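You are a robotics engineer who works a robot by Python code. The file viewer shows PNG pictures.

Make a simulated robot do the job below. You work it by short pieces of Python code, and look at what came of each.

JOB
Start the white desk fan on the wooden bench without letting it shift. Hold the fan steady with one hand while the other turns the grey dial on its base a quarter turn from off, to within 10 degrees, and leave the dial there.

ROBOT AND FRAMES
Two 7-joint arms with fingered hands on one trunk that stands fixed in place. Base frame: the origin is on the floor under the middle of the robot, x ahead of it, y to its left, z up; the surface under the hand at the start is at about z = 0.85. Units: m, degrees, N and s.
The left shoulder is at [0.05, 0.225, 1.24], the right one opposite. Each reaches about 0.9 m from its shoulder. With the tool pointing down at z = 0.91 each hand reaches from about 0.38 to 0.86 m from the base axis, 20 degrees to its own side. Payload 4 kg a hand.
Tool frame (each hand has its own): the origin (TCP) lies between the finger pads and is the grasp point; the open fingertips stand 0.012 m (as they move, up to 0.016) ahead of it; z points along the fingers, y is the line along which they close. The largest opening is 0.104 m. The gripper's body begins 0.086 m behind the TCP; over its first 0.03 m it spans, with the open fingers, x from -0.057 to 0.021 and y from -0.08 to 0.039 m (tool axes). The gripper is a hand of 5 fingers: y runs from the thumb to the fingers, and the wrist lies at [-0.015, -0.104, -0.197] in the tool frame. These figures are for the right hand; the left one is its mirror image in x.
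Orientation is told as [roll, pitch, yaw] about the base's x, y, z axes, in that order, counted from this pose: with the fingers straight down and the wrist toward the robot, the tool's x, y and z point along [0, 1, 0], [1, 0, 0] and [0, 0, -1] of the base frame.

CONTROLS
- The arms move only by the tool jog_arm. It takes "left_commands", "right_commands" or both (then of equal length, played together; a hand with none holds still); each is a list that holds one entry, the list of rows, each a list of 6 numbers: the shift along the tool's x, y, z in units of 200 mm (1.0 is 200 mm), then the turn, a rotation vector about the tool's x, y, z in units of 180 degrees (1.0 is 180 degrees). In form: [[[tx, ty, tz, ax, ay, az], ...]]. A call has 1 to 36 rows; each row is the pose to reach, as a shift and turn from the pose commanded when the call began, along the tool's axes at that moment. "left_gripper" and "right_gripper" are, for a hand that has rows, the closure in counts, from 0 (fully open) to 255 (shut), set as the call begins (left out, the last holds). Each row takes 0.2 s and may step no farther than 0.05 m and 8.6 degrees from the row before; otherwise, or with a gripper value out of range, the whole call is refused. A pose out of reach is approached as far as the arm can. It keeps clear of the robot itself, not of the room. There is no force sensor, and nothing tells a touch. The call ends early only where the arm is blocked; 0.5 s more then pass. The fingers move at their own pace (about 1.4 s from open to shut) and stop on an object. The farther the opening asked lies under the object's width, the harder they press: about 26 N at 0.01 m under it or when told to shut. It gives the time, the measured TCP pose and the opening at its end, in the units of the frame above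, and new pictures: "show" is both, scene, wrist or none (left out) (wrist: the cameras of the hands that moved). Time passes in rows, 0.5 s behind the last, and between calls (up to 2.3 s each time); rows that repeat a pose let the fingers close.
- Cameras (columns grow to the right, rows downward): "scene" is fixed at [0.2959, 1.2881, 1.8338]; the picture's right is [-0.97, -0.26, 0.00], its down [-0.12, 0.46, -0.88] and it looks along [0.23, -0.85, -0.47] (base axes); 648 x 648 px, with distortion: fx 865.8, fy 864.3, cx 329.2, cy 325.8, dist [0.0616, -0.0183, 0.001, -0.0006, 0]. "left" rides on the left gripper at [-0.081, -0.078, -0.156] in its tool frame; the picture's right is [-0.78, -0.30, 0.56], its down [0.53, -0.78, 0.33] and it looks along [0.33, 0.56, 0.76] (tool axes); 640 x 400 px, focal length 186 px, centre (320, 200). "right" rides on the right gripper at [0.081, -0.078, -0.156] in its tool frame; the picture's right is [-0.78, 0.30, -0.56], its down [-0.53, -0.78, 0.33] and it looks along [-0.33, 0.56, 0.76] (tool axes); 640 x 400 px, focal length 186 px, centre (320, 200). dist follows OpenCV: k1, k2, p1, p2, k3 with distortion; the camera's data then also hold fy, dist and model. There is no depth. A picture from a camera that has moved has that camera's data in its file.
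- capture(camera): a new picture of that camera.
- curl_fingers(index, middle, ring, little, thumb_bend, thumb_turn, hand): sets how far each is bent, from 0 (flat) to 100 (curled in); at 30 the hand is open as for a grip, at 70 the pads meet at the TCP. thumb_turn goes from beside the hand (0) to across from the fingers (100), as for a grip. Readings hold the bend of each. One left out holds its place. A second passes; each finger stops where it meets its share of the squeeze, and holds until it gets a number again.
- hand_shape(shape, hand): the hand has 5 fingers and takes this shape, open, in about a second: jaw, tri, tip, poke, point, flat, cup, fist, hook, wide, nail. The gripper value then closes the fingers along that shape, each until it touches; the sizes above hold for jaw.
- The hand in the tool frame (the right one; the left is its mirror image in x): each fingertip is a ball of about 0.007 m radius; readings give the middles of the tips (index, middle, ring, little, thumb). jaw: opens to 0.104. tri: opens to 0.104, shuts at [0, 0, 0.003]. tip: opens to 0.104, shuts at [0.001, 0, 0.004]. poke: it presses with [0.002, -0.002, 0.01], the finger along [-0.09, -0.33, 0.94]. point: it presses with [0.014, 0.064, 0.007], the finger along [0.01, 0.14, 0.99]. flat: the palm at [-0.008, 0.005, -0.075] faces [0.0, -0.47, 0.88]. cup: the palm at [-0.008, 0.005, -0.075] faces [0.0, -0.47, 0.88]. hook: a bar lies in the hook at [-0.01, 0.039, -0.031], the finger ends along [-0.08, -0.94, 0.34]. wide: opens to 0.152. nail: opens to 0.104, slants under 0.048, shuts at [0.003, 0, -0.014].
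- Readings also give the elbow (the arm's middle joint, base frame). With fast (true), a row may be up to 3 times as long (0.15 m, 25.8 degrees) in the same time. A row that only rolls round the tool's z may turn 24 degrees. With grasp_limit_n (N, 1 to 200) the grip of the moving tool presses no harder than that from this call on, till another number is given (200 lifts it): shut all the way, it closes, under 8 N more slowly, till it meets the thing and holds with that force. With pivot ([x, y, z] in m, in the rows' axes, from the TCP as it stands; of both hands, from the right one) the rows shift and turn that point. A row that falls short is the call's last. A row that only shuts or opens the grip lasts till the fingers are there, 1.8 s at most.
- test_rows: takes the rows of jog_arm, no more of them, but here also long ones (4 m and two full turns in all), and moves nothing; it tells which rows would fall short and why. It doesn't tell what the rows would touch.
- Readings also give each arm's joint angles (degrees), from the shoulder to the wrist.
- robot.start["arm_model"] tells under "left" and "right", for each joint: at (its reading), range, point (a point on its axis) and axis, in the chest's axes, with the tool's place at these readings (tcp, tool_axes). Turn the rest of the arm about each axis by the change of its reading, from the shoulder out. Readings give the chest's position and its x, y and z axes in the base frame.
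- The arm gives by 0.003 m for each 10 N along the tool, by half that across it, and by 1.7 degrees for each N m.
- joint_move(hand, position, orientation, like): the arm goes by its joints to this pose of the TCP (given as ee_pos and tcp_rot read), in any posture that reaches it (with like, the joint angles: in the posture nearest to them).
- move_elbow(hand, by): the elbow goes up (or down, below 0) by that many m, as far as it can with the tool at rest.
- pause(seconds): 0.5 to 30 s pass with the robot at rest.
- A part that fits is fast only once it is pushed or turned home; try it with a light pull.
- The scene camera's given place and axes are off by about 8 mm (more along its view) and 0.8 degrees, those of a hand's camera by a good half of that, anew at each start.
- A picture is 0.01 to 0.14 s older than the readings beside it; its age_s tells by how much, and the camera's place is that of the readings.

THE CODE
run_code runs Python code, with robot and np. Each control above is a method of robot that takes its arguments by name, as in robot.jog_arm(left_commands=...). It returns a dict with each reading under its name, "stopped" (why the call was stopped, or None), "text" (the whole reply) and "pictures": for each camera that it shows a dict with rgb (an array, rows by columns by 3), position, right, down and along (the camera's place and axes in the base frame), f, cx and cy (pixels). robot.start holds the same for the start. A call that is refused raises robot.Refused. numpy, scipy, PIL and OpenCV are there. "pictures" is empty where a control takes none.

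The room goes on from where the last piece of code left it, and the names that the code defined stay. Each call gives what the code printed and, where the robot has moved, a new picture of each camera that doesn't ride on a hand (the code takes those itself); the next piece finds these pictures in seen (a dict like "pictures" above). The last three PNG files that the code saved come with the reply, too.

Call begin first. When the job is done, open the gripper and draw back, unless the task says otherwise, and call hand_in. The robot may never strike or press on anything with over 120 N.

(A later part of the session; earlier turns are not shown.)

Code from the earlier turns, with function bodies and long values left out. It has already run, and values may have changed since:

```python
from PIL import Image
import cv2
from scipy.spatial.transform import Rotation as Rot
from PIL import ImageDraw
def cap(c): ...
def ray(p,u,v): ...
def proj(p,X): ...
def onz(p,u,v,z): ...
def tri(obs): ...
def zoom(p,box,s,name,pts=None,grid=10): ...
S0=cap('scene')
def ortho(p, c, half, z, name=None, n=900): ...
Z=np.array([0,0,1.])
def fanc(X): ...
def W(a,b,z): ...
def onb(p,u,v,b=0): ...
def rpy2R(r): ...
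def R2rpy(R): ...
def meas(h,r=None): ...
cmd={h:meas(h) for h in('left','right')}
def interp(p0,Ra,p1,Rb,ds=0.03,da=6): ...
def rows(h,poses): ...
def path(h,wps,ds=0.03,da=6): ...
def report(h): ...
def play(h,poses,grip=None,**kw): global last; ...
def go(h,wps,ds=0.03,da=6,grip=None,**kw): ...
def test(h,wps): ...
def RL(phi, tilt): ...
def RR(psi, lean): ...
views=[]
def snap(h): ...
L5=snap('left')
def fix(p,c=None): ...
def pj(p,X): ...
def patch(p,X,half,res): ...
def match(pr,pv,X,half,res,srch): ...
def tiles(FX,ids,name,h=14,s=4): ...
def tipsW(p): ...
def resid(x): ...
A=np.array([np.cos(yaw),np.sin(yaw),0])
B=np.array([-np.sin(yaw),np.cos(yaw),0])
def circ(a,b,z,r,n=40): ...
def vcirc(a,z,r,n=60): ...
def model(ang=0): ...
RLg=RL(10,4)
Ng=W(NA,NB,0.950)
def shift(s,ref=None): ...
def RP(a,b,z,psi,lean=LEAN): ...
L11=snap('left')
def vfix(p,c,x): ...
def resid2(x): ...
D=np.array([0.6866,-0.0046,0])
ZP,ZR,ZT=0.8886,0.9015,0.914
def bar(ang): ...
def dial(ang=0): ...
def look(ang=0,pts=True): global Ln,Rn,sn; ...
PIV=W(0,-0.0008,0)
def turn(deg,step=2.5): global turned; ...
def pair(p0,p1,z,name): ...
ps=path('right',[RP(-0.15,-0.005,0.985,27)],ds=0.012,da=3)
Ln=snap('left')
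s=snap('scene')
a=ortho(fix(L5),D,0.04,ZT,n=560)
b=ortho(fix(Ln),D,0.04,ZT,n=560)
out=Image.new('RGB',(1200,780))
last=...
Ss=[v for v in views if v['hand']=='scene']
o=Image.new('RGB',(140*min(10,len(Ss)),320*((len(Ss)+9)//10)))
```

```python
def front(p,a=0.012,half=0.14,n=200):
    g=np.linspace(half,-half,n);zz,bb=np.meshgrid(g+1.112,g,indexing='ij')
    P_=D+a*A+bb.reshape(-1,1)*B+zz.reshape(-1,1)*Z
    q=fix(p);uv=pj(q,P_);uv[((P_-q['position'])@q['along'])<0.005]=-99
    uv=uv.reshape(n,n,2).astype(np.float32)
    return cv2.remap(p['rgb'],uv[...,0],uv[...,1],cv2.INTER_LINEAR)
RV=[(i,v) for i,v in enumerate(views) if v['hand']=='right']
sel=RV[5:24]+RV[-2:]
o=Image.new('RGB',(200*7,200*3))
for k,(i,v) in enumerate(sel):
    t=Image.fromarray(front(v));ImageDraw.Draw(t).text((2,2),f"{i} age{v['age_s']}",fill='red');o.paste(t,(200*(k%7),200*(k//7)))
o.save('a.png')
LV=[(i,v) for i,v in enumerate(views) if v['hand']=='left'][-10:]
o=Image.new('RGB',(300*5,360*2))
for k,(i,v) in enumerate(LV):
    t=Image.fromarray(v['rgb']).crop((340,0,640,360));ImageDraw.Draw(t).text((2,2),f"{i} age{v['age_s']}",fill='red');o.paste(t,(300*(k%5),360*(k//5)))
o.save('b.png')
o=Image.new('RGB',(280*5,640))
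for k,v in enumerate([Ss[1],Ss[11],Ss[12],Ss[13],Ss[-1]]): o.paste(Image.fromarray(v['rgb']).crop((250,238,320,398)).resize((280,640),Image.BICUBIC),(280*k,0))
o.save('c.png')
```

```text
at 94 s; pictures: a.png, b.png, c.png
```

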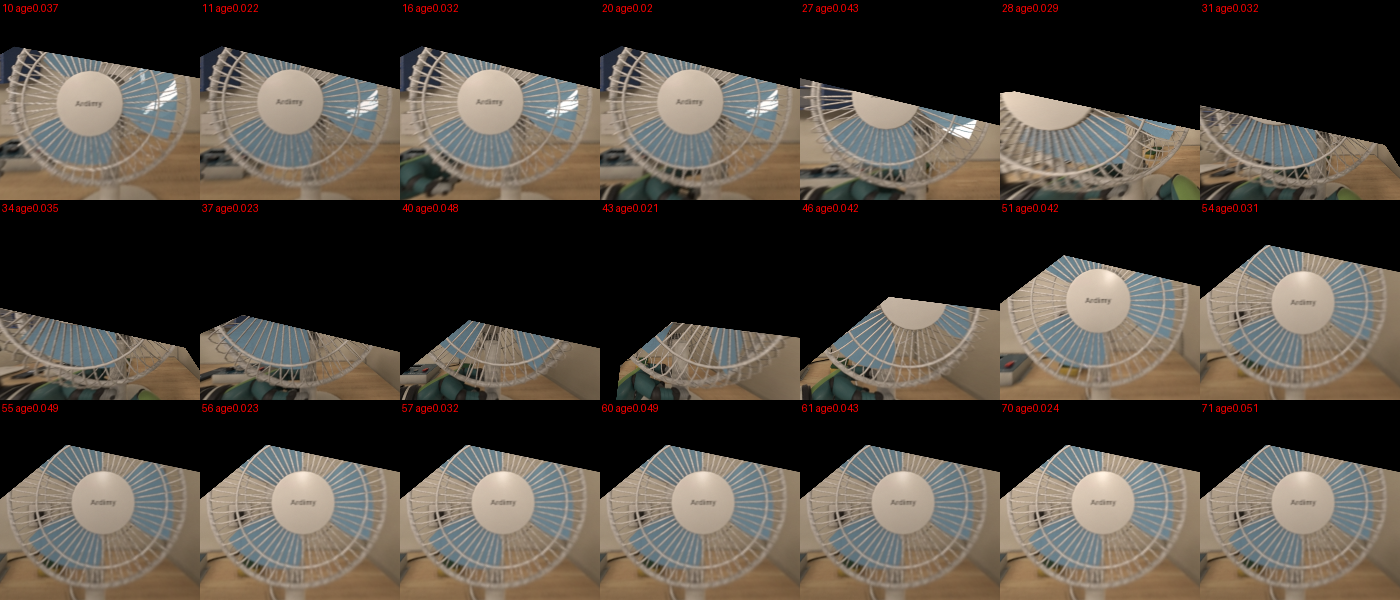

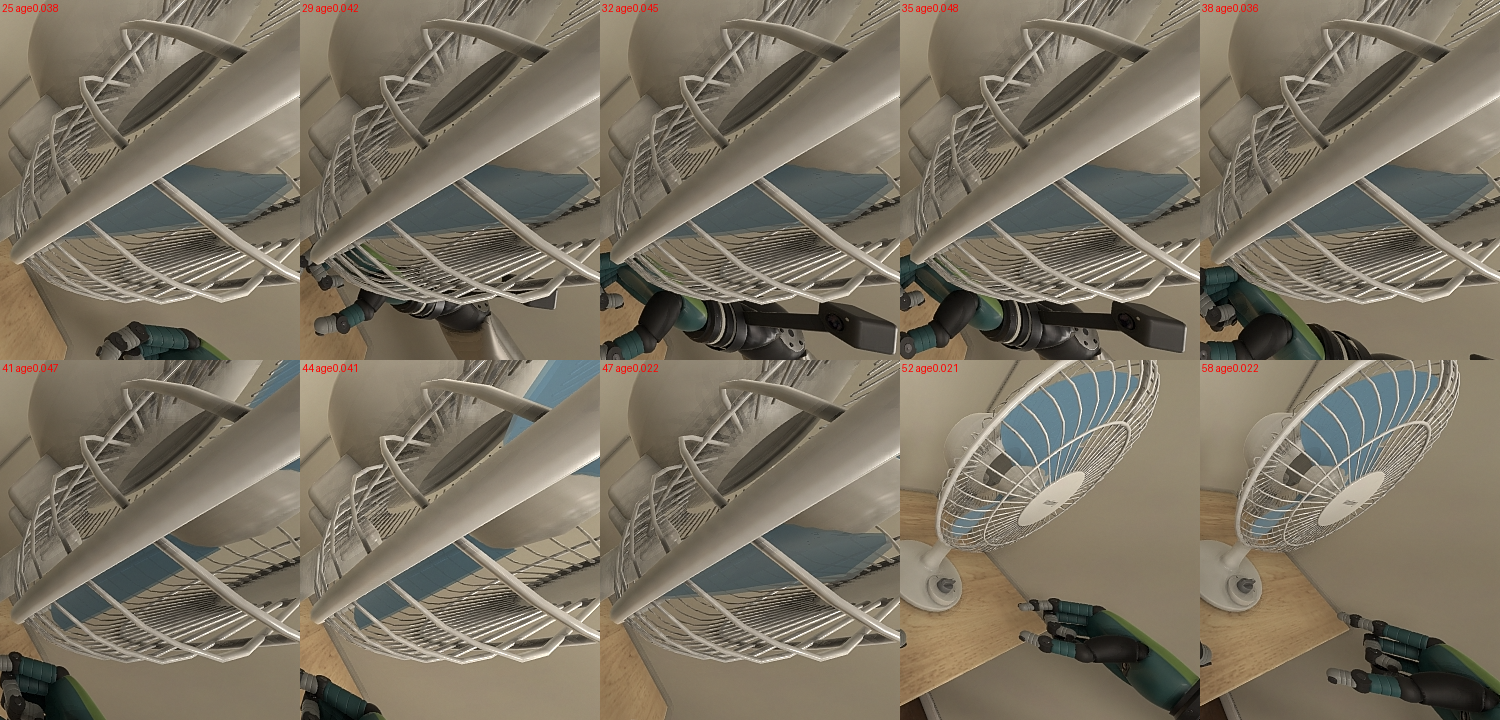

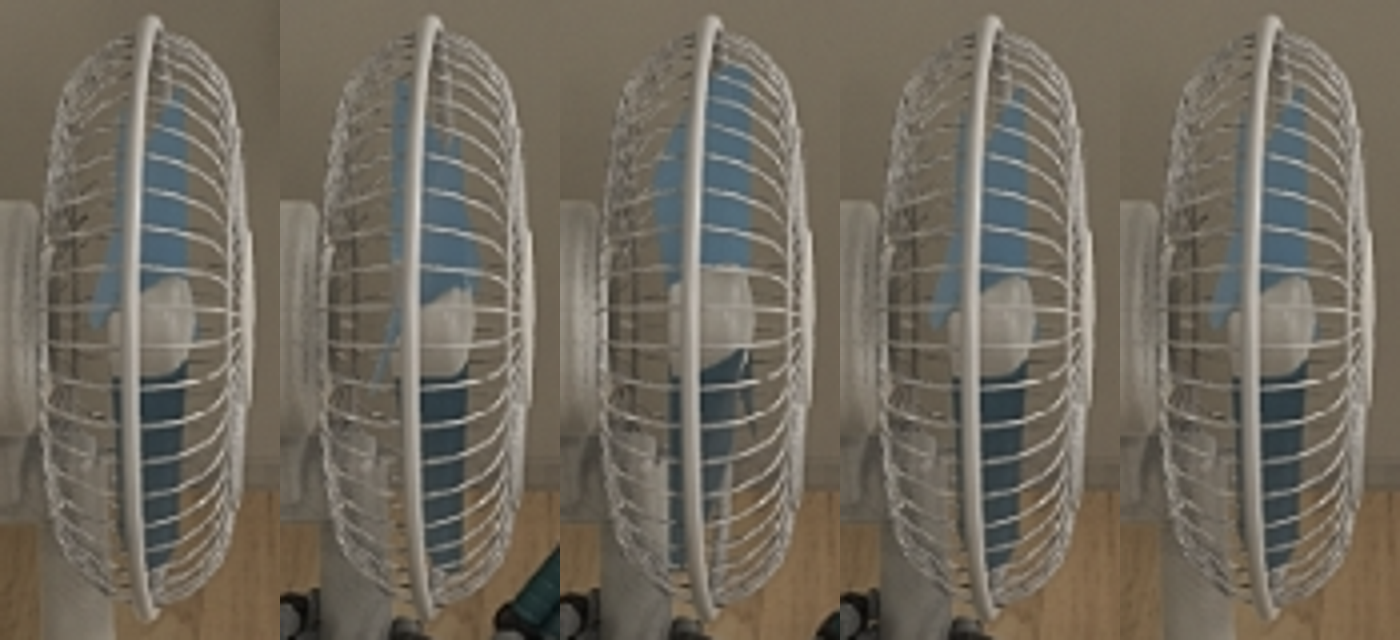

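```python
def blue(p):
    x=p['rgb'].astype(np.float32)[238:398,250:320];return (x[...,2]-x[...,0])/(x.sum(2)+1)
ref=blue(Ss[1])
for i,v in enumerate(Ss): print(i,v['age_s'],round(float(np.sqrt(np.mean(cv2.GaussianBlur(blue(v)-ref,(0,0),1)[:110]**2))),4))
p,Rm=cmd['left']
for k in range(6):
    q=(p+np.array([0,0,0.01*((k+1)%2)]),Rm)
    last=robot.jog_arm(left_commands=rows('left',[q]*(1+k%3)),show='both');cmd['left']=q
    v=last['pictures']['scene'];print(last['time_s'],v['age_s'],round(float(np.sqrt(np.mean(cv2.GaussianBlur(blue(v)-ref,(0,0),1)[:110]**2))),4))
print(last['text'])
o=np.hstack([np.clip(128+900*(blue(v)-ref),0,255).astype(np.uint8) for v in (Ss[2],Ss[10],Ss[11],Ss[12],Ss[13],Ss[-1])])
Image.fromarray(o).resize((o.shape[1]*3,o.shape[0]*3)).save('a.png')
```

```text
0 0.102 0.0018
1 0.105 0.0
2 0.105 0.003
3 0.092 0.003
4 0.094 0.0029
5 0.129 0.0029
6 0.097 0.003
7 0.068 0.008
8 0.071 0.0044
9 0.108 0.0043
10 0.128 0.0032
11 0.07 0.0217
12 0.097 0.0273
13 0.115 0.0029
14 0.068 0.0028
15 0.081 0.0028
16 0.107 0.0025
17 0.111 0.0026
96.4 0.103 0.0025
97.0 0.088 0.0026
97.7 0.122 0.0024
98.3 0.123 0.0025
99.1 0.124 0.0025
99.9 0.125 0.0026
time_s: 99.9
left_ee_pos: [0.5832, 0.197, 1.0177]
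left_tcp_rot: [-55.4, -0.3, 11.7]
left_opening: 0.097
left_shape: tri
left_bend: [31.0, 30.0, 95.0, 96.0, 35.0, 97.0]
left_fingertips: [[-0.009, 0.0569, 0.0025], [0.0084, 0.0585, 0.0035], [0.0249, -0.0069, -0.0557], [0.0355, -0.0085, -0.0615], [0.0011, -0.0601, 0.0013]]
left_joint angles: [20.4, 43.6, -15.0, 108.5, 62.5, -49.9, 54.5]
left_elbow: [0.1583, 0.463, 1.005]
right_ee_pos: [0.5406, -0.0416, 0.9865]
right_tcp_rot: [50.0, 0.3, -51.2]
right_opening: 0.0959
right_shape: tip
right_bend: [31.0, 93.0, 95.0, 96.0, 34.0, 98.0]
right_fingertips: [[0.0001, 0.0561, 0.0035], [-0.0081, -0.0039, -0.0473], [-0.025, -0.0067, -0.0551], [-0.0352, -0.008, -0.0622], [-0.0008, -0.0594, 0.0012]]
right_joint angles: [21.0, 12.5, -42.4, 121.4, -20.2, -88.5, 109.2]
right_elbow: [0.1877, -0.2898, 0.9244]
left joints allow a turn about the tool's z of: [190.0, -140.0]
chest position: [0.0005, -0.0011, 1.2407]
chest axes: [[1.0, 0.0, 0.0], [0.0, 1.0, 0.0], [0.0, 0.0, 1.0]]
at 100 s; pictures: scene, a.png
```

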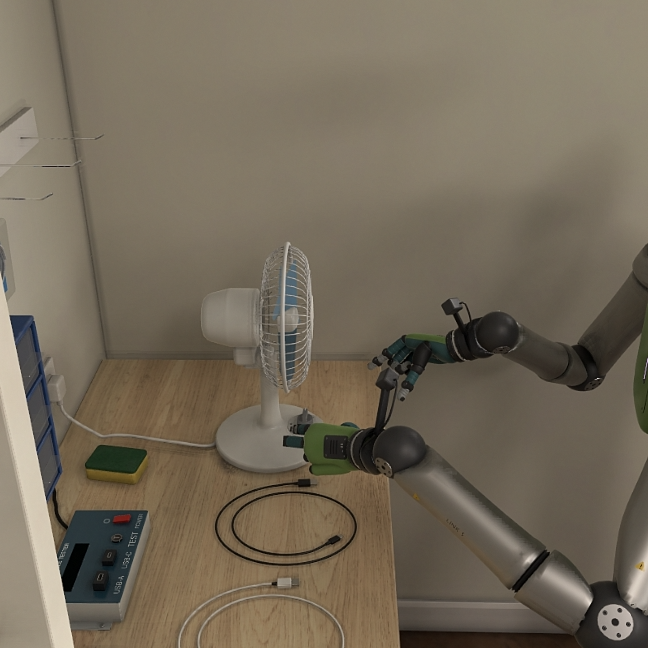

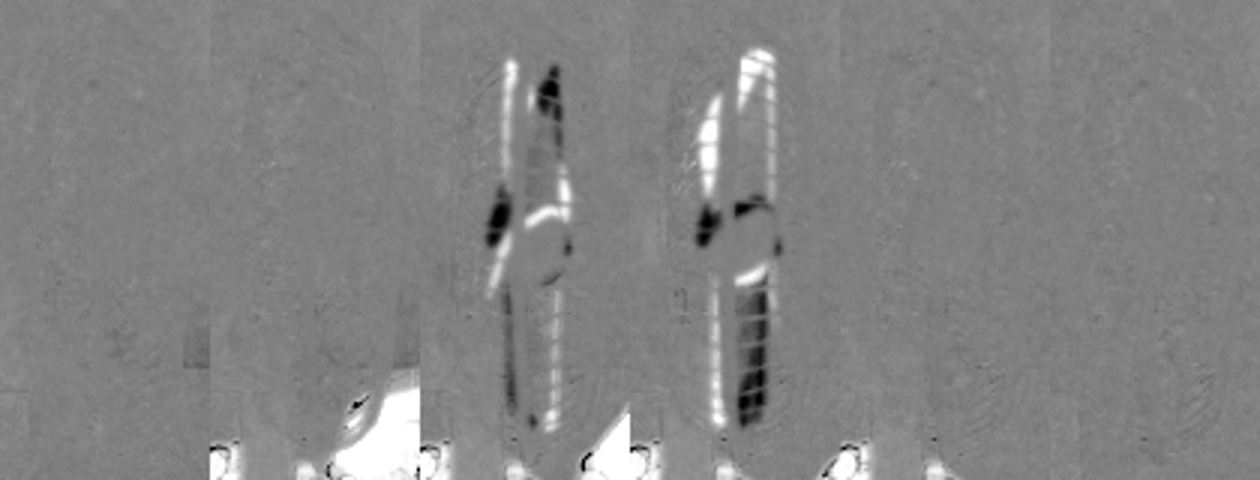

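```python
go('left',[(W(0.03,0.17,0.97),RL(3,15)),(Ng-0.10*RLg[:,2],RLg)],ds=0.02,da=5,grip=70)
go('left',[(Ng,RLg)],ds=0.01)
play('left',[cmd['left']]*2,grip=150,grasp_limit_n=6)
L12=snap('left');s=snap('scene');shift(s)
zoom(fix(L12),(260,170,400,350),6,'a.png',grid=20)
```

```text
left stopped None fan [0.085  0.0998 0.9606] err [ 0.0003 -0.0011  0.0036] ang 0.85 open 0.0742 elbow(fan) [-0.3037  0.358   1.0184] q [47.0, 9.9, -8.6, 35.8, 105.7, -54.3, -10.1]
left stopped None fan [0.0669 0.0035 0.9523] err [-0.0008  0.0006  0.0023] ang 0.57 open 0.0742 elbow(fan) [-0.3139  0.306   1.0137] q [46.8, 1.4, -9.9, 35.7, 102.1, -46.7, -11.1]
left stopped None fan [0.067  0.004  0.9519] err [-0.0008  0.0011  0.0019] ang 0.46 open 0.0427 elbow(fan) [-0.3126  0.3052  1.0131] q [46.7, 1.5, -10.0, 35.8, 102.0, -46.7, -11.0]
fan shift px (1px~1.8mm) {'motor': (0.04, 0.0, 0.99), 'top': (0.03, -0.02, 0.97), 'baseL': (-0.24, -0.11, 0.95)}
at 109 s; pictures: scene, a.png
```

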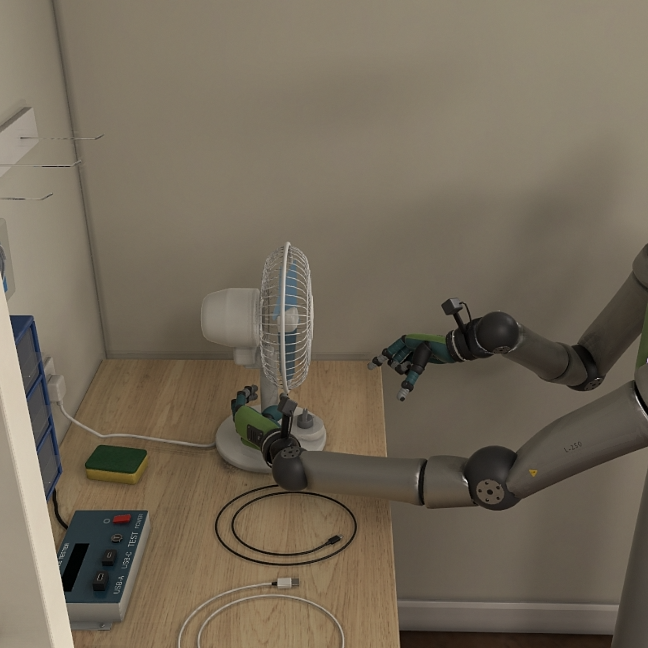

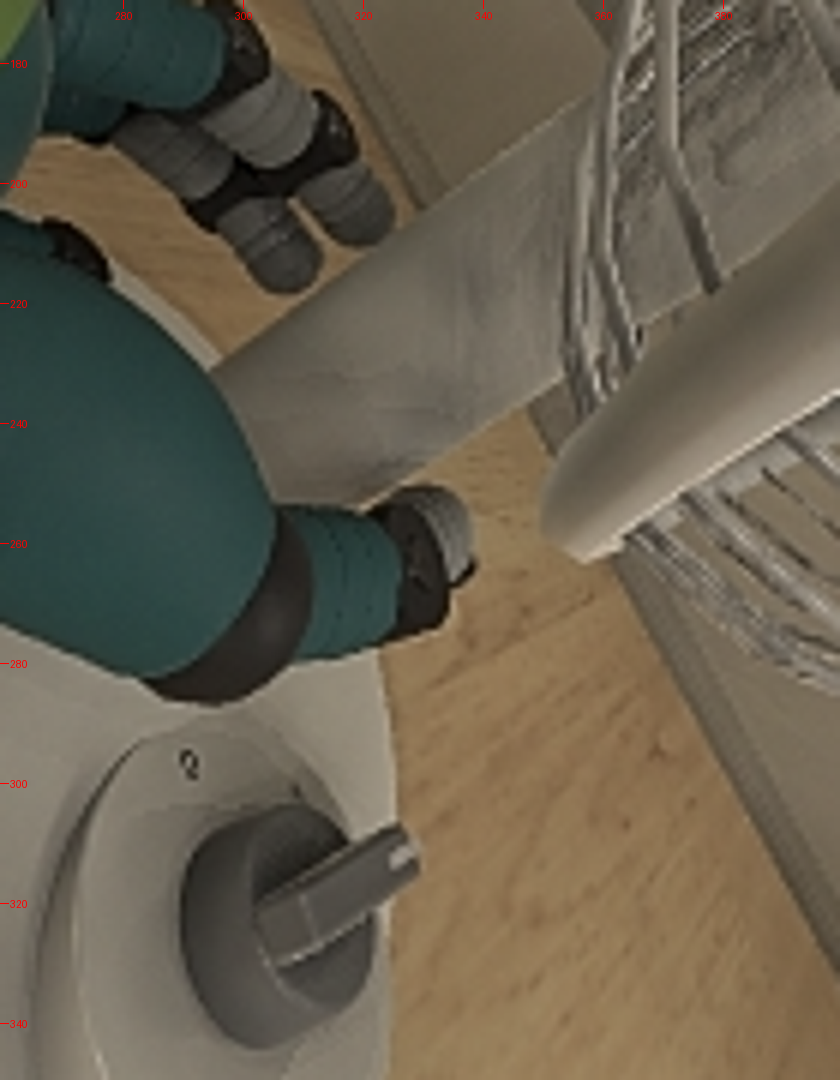

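```python
play('left',[cmd['left']]*3,grip=255,grasp_limit_n=6)
play('left',[cmd['left']]*3,grip=255,grasp_limit_n=18)
shift(snap('scene'))
p0,Ra=RP(-0.0005,-0.001,0.8998,92);M=Rot.from_rotvec([0,0,-np.radians(89.5)]).as_matrix()
pe,Re=PIV+M@(p0-PIV),M@Ra
play('right',[cmd['right']]*5,grip=148)
def gow(wps,ds=0.012,da=3,n=3):
    ps=path('right',wps,ds,da)
    for i in range(0,len(ps),n):
        if not play('right',ps[i:i+n]) or fanc(last['right_elbow'])[1]<-0.215: print('halt');return False
    return True
gow([(pe-0.06*A+0.025*Z,Re),(pe-0.02*A+0.008*Z,Re)]) and gow([(pe+0.002*Z,Re)],ds=0.006,n=6)
look(90)
```

```text
left stopped None fan [0.0669 0.0037 0.9521] err [-0.0009  0.0008  0.0021] ang 0.55 open 0.0287 elbow(fan) [-0.3126  0.3052  1.0131] q [46.7, 1.4, -9.9, 35.8, 102.1, -46.6, -11.0]
left stopped None fan [0.0668 0.0038 0.9523] err [-0.001   0.0009  0.0023] ang 0.55 open 0.0256 elbow(fan) [-0.3126  0.3052  1.0131] q [46.7, 1.4, -9.9, 35.8, 102.1, -46.6, -11.1]
fan shift px (1px~1.8mm) {'motor': (0.04, 0.01, 0.99), 'top': (0.03, -0.02, 0.97), 'baseL': (-0.23, -0.09, 0.95)}
right stopped None fan [-0.1506 -0.0063  0.9866] err [ 0.0013  0.0011 -0.0008] ang 0.30 open 0.0416 elbow(fan) [-0.5467 -0.1771  0.9244] q [21.0, 12.5, -42.4, 121.4, -20.2, -88.4, 109.2]
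right stopped None fan [-0.1225 -0.0079  0.9655] err [ 0.0004 -0.0026 -0.0018] ang 0.60 open 0.0416 elbow(fan) [-0.5233 -0.1592  0.9299] q [24.4, 9.3, -45.9, 112.0, -26.1, -90.5, 117.9]
right stopped None fan [-0.0911 -0.0051  0.9449] err [ 0.0019 -0.0014 -0.0023] ang 0.44 open 0.0416 elbow(fan) [-0.5036 -0.13    0.9348] q [26.9, 4.0, -46.4, 101.0, -31.6, -91.2, 124.3]
right stopped None fan [-0.0616 -0.0041  0.9275] err [ 0.0019 -0.0023  0.0003] ang 0.41 open 0.0416 elbow(fan) [-0.4748 -0.1014  0.9483] q [31.3, -1.3, -47.5, 88.2, -34.9, -93.5, 132.4]
right stopped None fan [-0.0319 -0.0028  0.9148] err [ 0.0014 -0.0012  0.0004] ang 0.41 open 0.0416 elbow(fan) [-0.4537 -0.1021  0.9672] q [35.8, -1.7, -49.6, 80.1, -31.4, -90.5, 136.5]
right stopped None fan [-0.0239 -0.0029  0.9097] err [-0.0006 -0.0016 -0.0005] ang 0.41 open 0.0416 elbow(fan) [-0.4448 -0.1051  0.9693] q [37.2, -1.9, -50.2, 77.2, -30.3, -89.2, 137.8]
right stopped None fan [-0.0023 -0.0035  0.9029] err [ 0.0011 -0.0019 -0.0013] ang 0.40 open 0.0416 elbow(fan) [-0.4255 -0.1106  0.9902] q [42.6, -1.2, -55.4, 71.2, -24.4, -87.9, 142.8]
fan shift px (1px~1.8mm) {'motor': (0.03, -0.0, 0.99), 'top': (0.03, -0.02, 0.97), 'baseL': (-0.24, -0.1, 0.95)}
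tips [[ 0.0024 -0.0312  0.9003]
 [-0.0012  0.027   0.9008]]
at 122 s; pictures: scene, a.png, b.png, c.png
```

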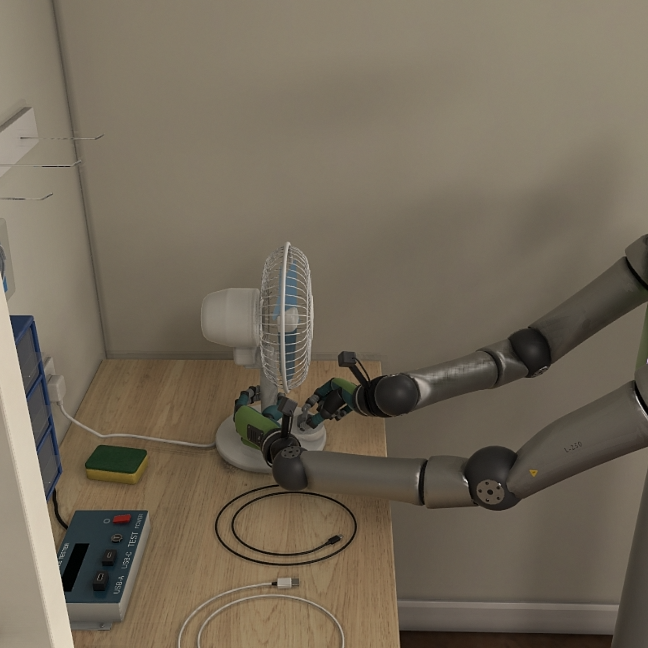

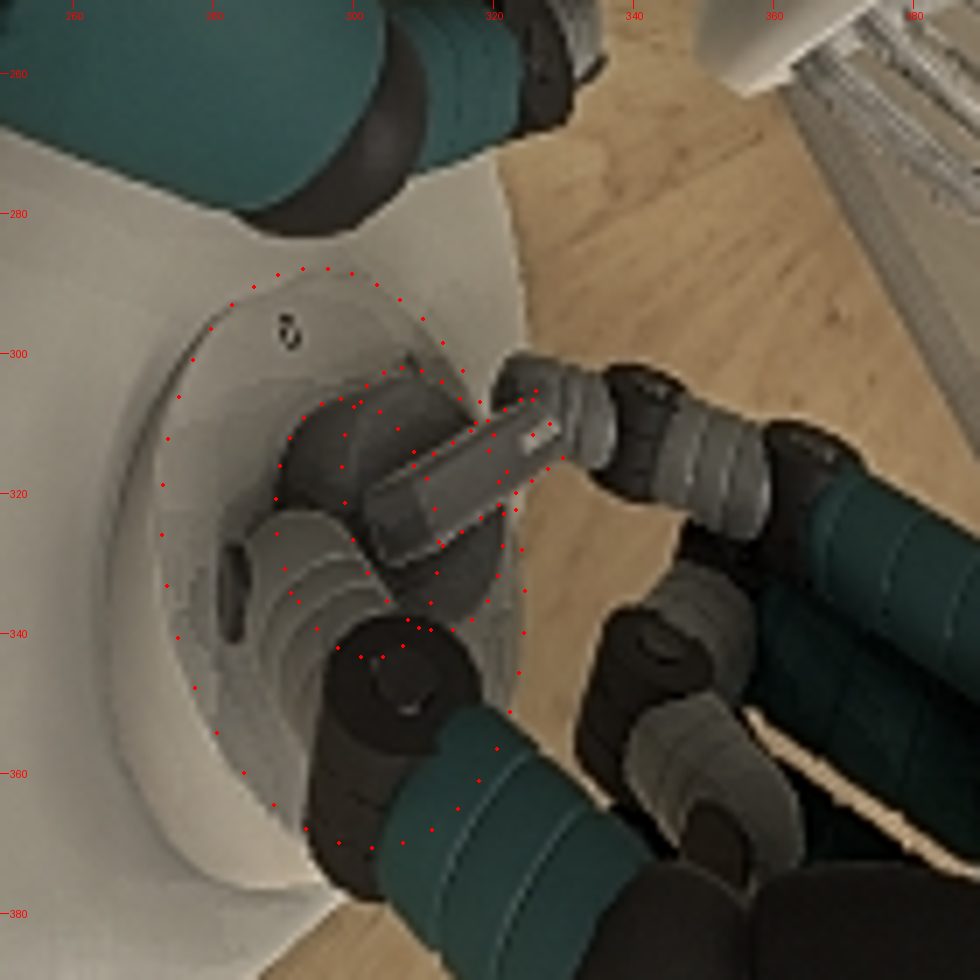

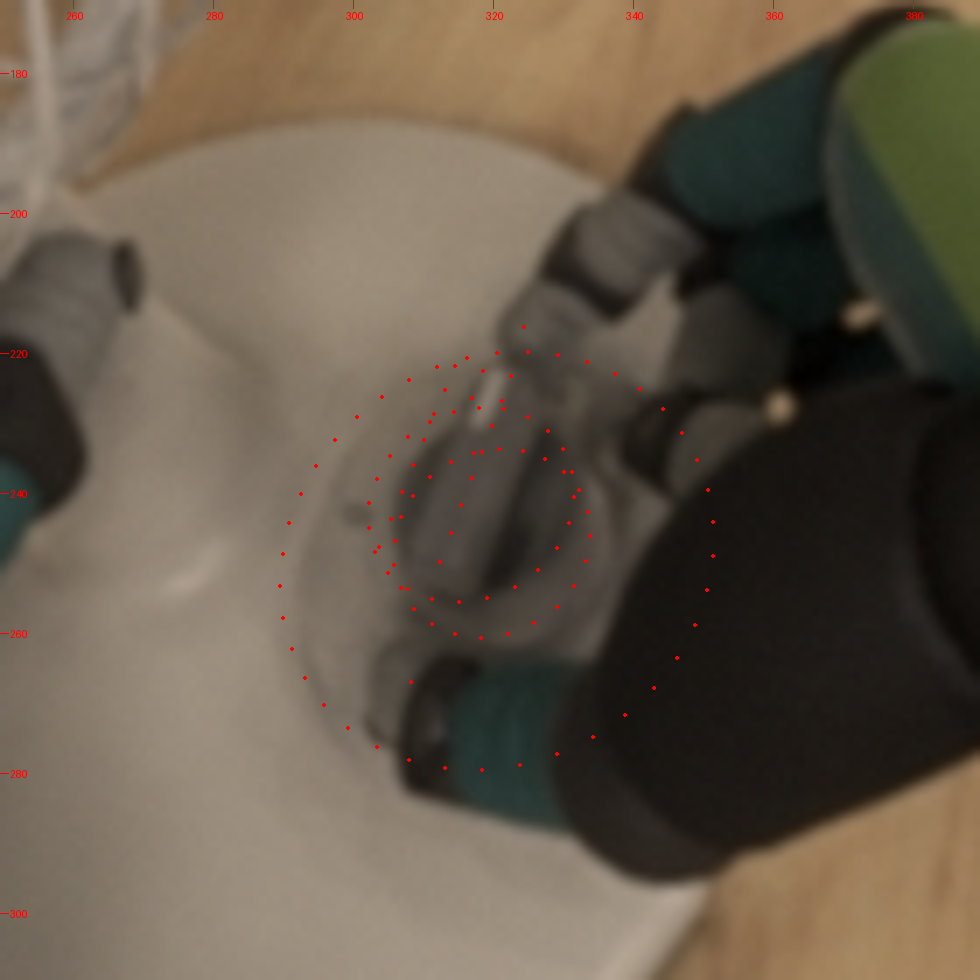

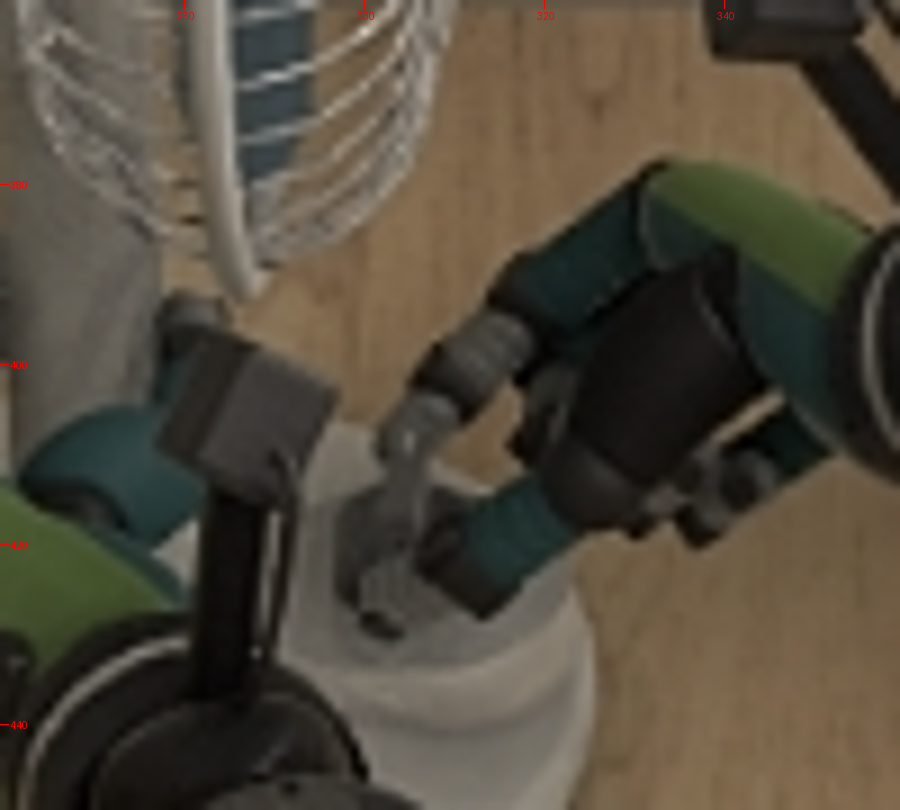

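```python
def spin(n=4):
    global last
    r=[]
    for k in range(n):
        last=robot.pause(seconds=0.5+0.037*k);v=snap('scene')
        r.append(round(float(np.sqrt(np.mean(cv2.GaussianBlur(blue(v)-ref,(0,0),1)[:110]**2))),4))
    print('blade difference from the start (0.003 = none)',r)
go('right',[(pe-0.001*A+0.0015*B+0.001*Z,Re)])
play('right',[cmd['right']]*3,grip=255,grasp_limit_n=6)
play('right',[cmd['right']]*2,grip=255,grasp_limit_n=14)
spin(2)
PIV=W(-0.001,0.0007,0);turned=90
turn(-5,step=1.25)
spin(4)
look(85)
pair(L11,Ln,ZT,'c.png')
```

```text
right stopped None fan [-0.0025 -0.0011  0.9029] err [ 0.0017 -0.0009 -0.0003] ang 0.50 open 0.0416 elbow(fan) [-0.4238 -0.1091  0.9884] q [42.5, -1.4, -55.5, 71.0, -24.6, -88.0, 142.9]
right stopped None fan [-0.0022 -0.001   0.9028] err [ 0.0019 -0.0007 -0.0004] ang 0.42 open 0.0253 elbow(fan) [-0.4238 -0.1091  0.9884] q [42.5, -1.5, -55.5, 70.9, -24.6, -87.9, 142.9]
right stopped None fan [-0.0033 -0.0013  0.9013] err [ 0.0009 -0.0013 -0.0019] ang 0.51 open 0.0246 elbow(fan) [-0.4245 -0.109   0.9891] q [42.5, -1.5, -55.5, 70.9, -24.6, -87.9, 143.0]
blade difference from the start (0.003 = none) [0.0028, 0.0028]
right stopped None fan [-0.0029 -0.0022  0.9016] err [ 0.0014 -0.0017 -0.0016] ang 0.45 open 0.024 elbow(fan) [-0.4345 -0.1287  0.9868] q [41.6, 1.4, -55.7, 74.5, -23.0, -84.2, 140.3]
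turned 85 left opening 0.0254 [0.0668 0.0037 0.9521]
blade difference from the start (0.003 = none) [0.0027, 0.0028, 0.0028, 0.0028]
fan shift px (1px~1.8mm) {'motor': (0.04, -0.0, 0.99), 'top': (0.03, -0.02, 0.97), 'baseL': (-0.22, -0.1, 0.95)}
tips [[ 0.0024 -0.0209  0.8992]
 [-0.0032  0.0188  0.8997]]
at 130 s; pictures: scene, a.png, b.png, c.png
```

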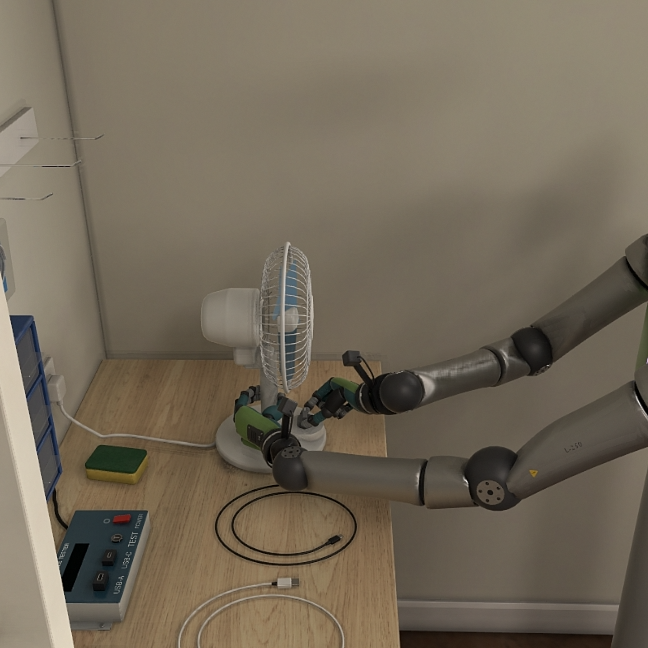

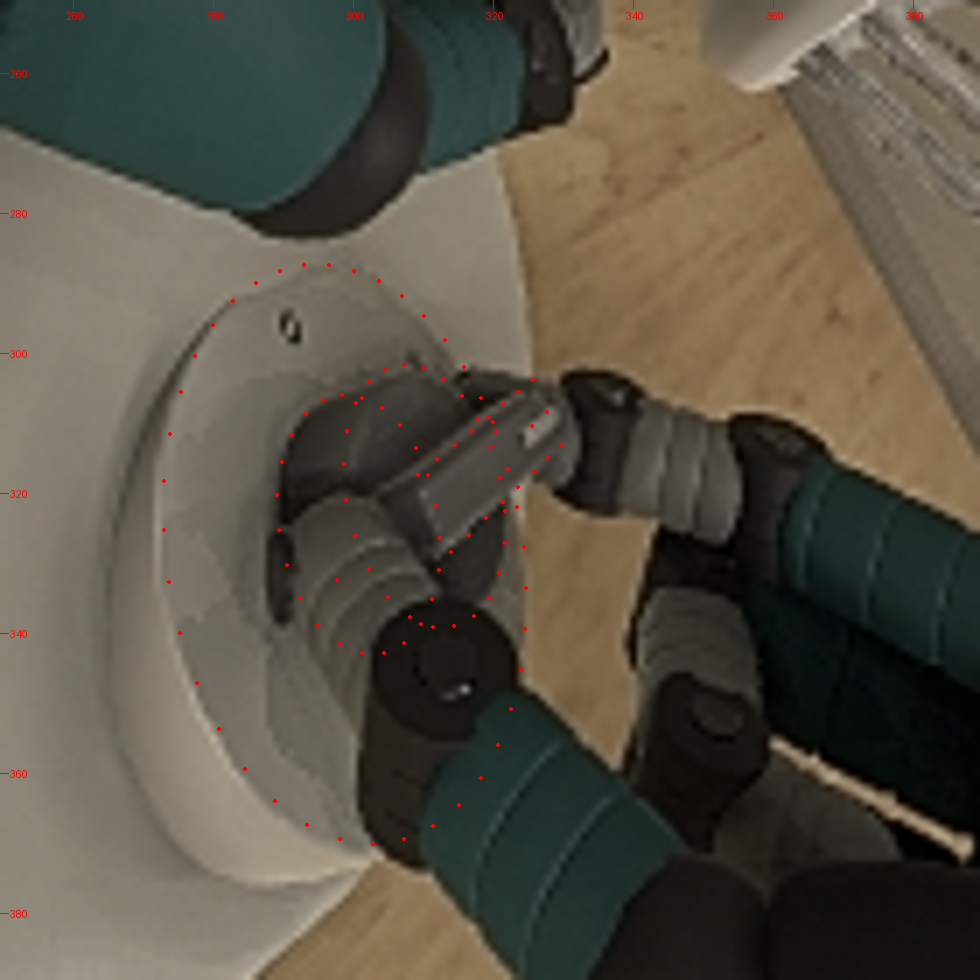

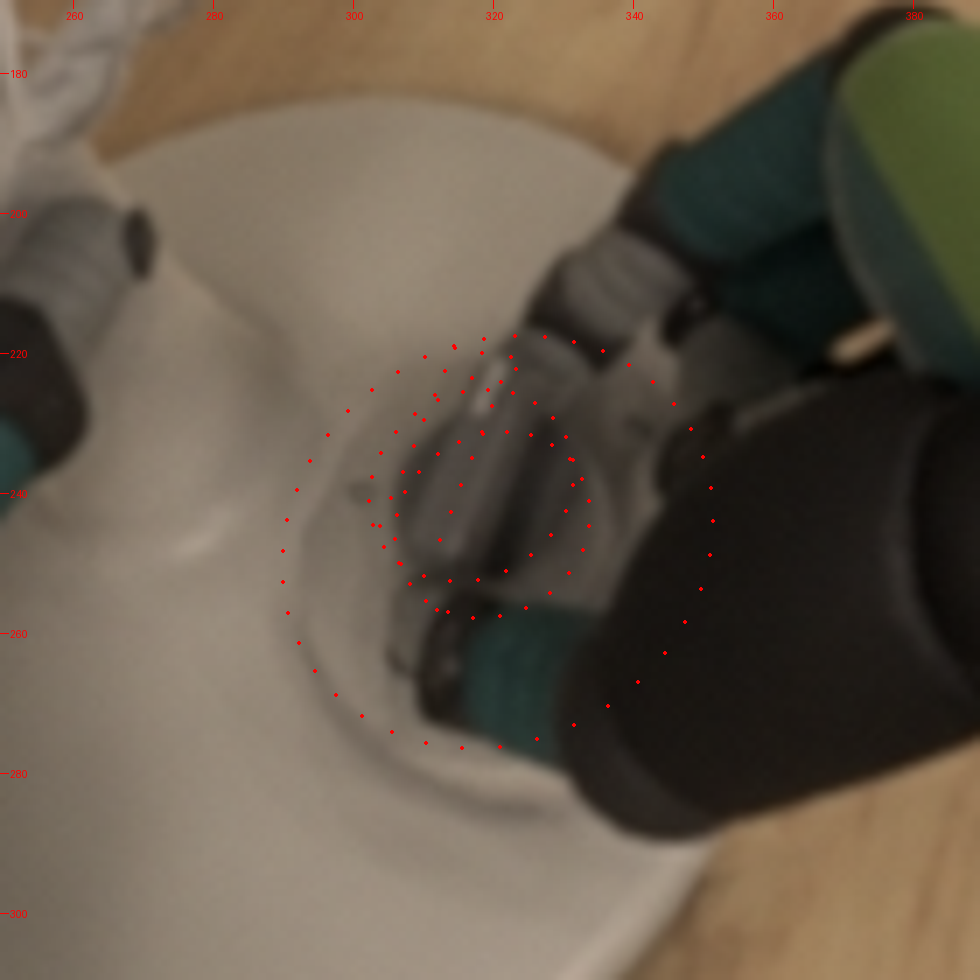

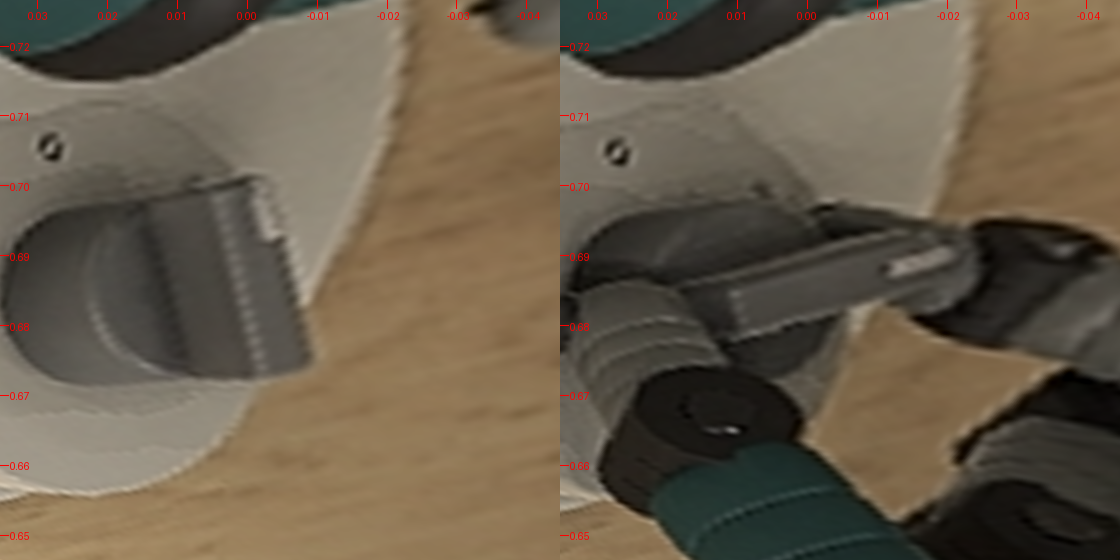

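```python
for d in (-5,-7,-7,-6):
    ok=turn(d,step=2);spin(3)
    if not ok or fanc(last['right_elbow'])[1]<-0.21: print('halt');break
look(turned)
```

```text
right stopped None fan [-0.0028 -0.0025  0.9017] err [ 0.0015 -0.0018 -0.0015] ang 0.22 open 0.0237 elbow(fan) [-0.4373 -0.1442  0.9817] q [41.1, 4.0, -55.8, 77.4, -20.8, -80.6, 137.0]
turned 80 left opening 0.0251 [0.0672 0.0044 0.9512]
blade difference from the start (0.003 = none) [0.0156, 0.0296, 0.0243]
right stopped None fan [-0.003  -0.0025  0.9018] err [ 0.001  -0.0016 -0.0014] ang 0.30 open 0.0228 elbow(fan) [-0.4398 -0.1634  0.9842] q [41.1, 8.0, -56.7, 80.8, -16.7, -75.1, 133.5]
turned 73 left opening 0.0251 [0.0672 0.0043 0.9512]
blade difference from the start (0.003 = none) [0.031, 0.0179, 0.0215]
right stopped None fan [-0.0023 -0.0025  0.9028] err [ 0.0015 -0.0011 -0.0004] ang 0.46 open 0.0228 elbow(fan) [-0.4494 -0.1858  0.9849] q [40.9, 11.5, -56.5, 83.1, -12.4, -68.8, 129.0]
turned 66 left opening 0.0251 [0.0672 0.0043 0.9512]
blade difference from the start (0.003 = none) [0.0314, 0.0113, 0.0153]
right stopped None fan [-0.002  -0.0028  0.903 ] err [ 0.0015 -0.0012 -0.0002] ang 0.36 open 0.0222 elbow(fan) [-0.4543 -0.2041  0.9886] q [41.2, 14.4, -56.6, 84.4, -8.0, -63.1, 124.7]
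turned 60 left opening 0.0251 [0.0672 0.0044 0.9512]
blade difference from the start (0.003 = none) [0.0307, 0.029, 0.0285]
fan shift px (1px~1.8mm) {'motor': (-0.01, -0.01, 0.99), 'top': (0.02, -0.01, 0.97), 'baseL': (-0.25, -0.1, 0.95)}
tips [[ 0.0101 -0.0171  0.9015]
 [-0.0108  0.0169  0.9013]]
at 141 s; pictures: scene, a.png, b.png, c.png
```

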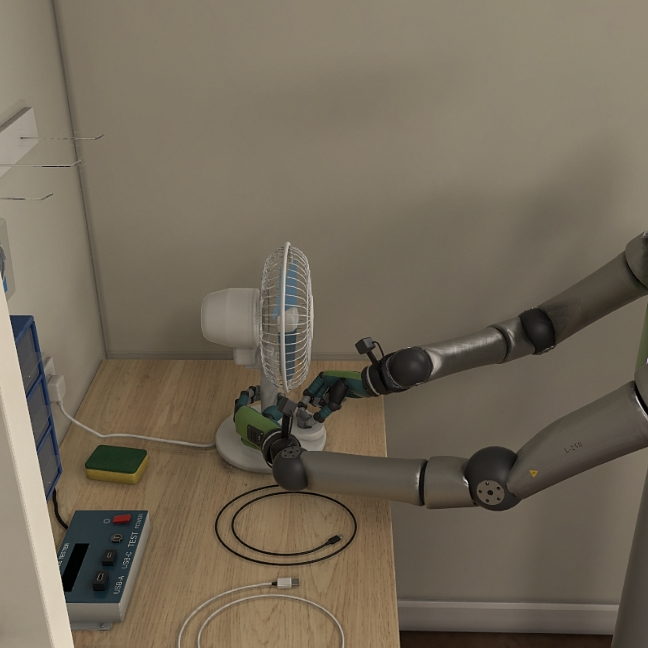

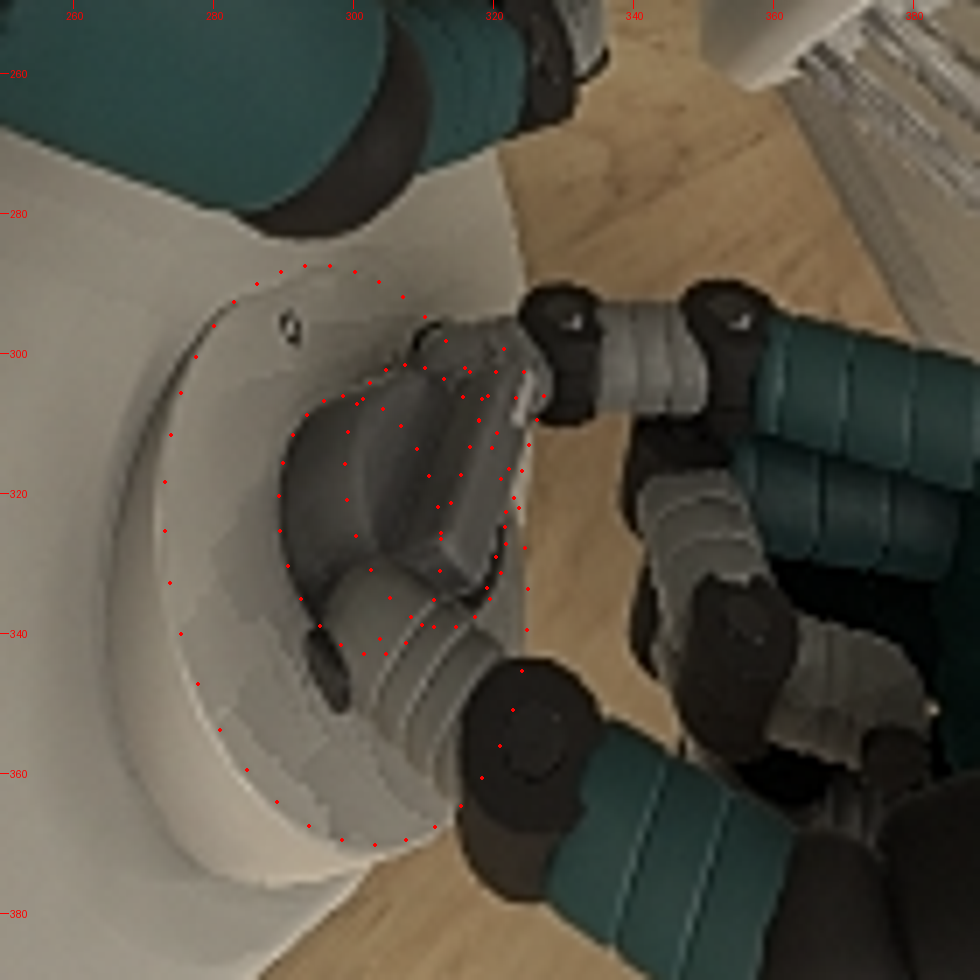

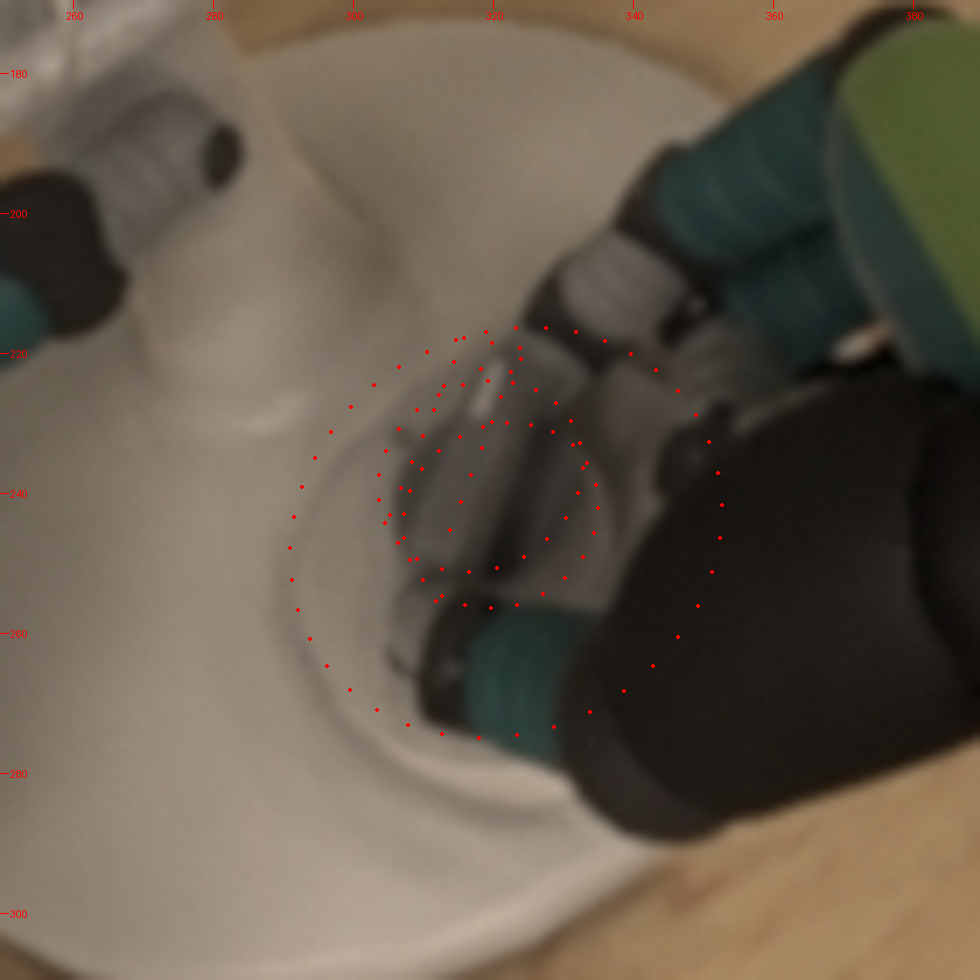

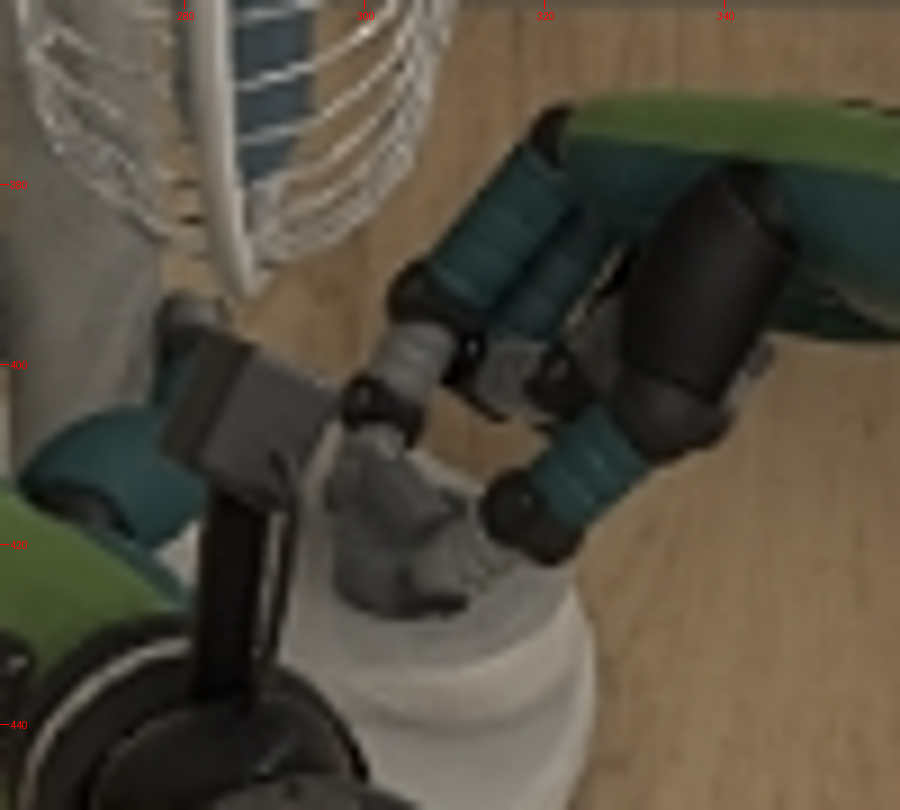

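```python
for d in (20,3,3):
    ok=turn(d,step=2);spin(4)
    if not ok: break
last=robot.pause(seconds=8);spin(4)
look(turned)
pair(L11,Ln,ZT,'c.png')
```

```text
right stopped None fan [-0.0015 -0.0011  0.9022] err [ 0.0025 -0.0002 -0.001 ] ang 0.45 open 0.0221 elbow(fan) [-0.4371 -0.1407  0.9833] q [40.9, 3.8, -55.4, 77.4, -21.0, -80.6, 136.8]
turned 80 left opening 0.0251 [0.0672 0.0043 0.9512]
blade difference from the start (0.003 = none) [0.0311, 0.0029, 0.0284, 0.0278]
right stopped None fan [-0.0013 -0.0015  0.9018] err [ 0.0028 -0.0006 -0.0014] ang 0.33 open 0.023 elbow(fan) [-0.431  -0.1344  0.9846] q [41.7, 2.5, -56.1, 75.6, -21.7, -83.1, 139.1]
turned 83 left opening 0.0251 [0.0672 0.0043 0.9512]
blade difference from the start (0.003 = none) [0.0296, 0.0298, 0.0289, 0.031]
right stopped None fan [-0.0017 -0.0011  0.9018] err [ 0.0024 -0.0005 -0.0014] ang 0.37 open 0.023 elbow(fan) [-0.4297 -0.1272  0.9862] q [41.9, 0.9, -55.7, 74.0, -23.0, -85.1, 140.4]
turned 86 left opening 0.0251 [0.0672 0.0043 0.9511]
blade difference from the start (0.003 = none) [0.0185, 0.0066, 0.0283, 0.0175]
blade difference from the start (0.003 = none) [0.0096, 0.0097, 0.0096, 0.0096]
fan shift px (1px~1.8mm) {'motor': (0.04, 0.01, 0.99), 'top': (0.01, -0.0, 0.95), 'baseL': (-0.24, -0.1, 0.95)}
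tips [[ 0.003  -0.0185  0.8994]
 [-0.0012  0.0201  0.9005]]
at 164 s; pictures: scene, a.png, b.png, c.png
```

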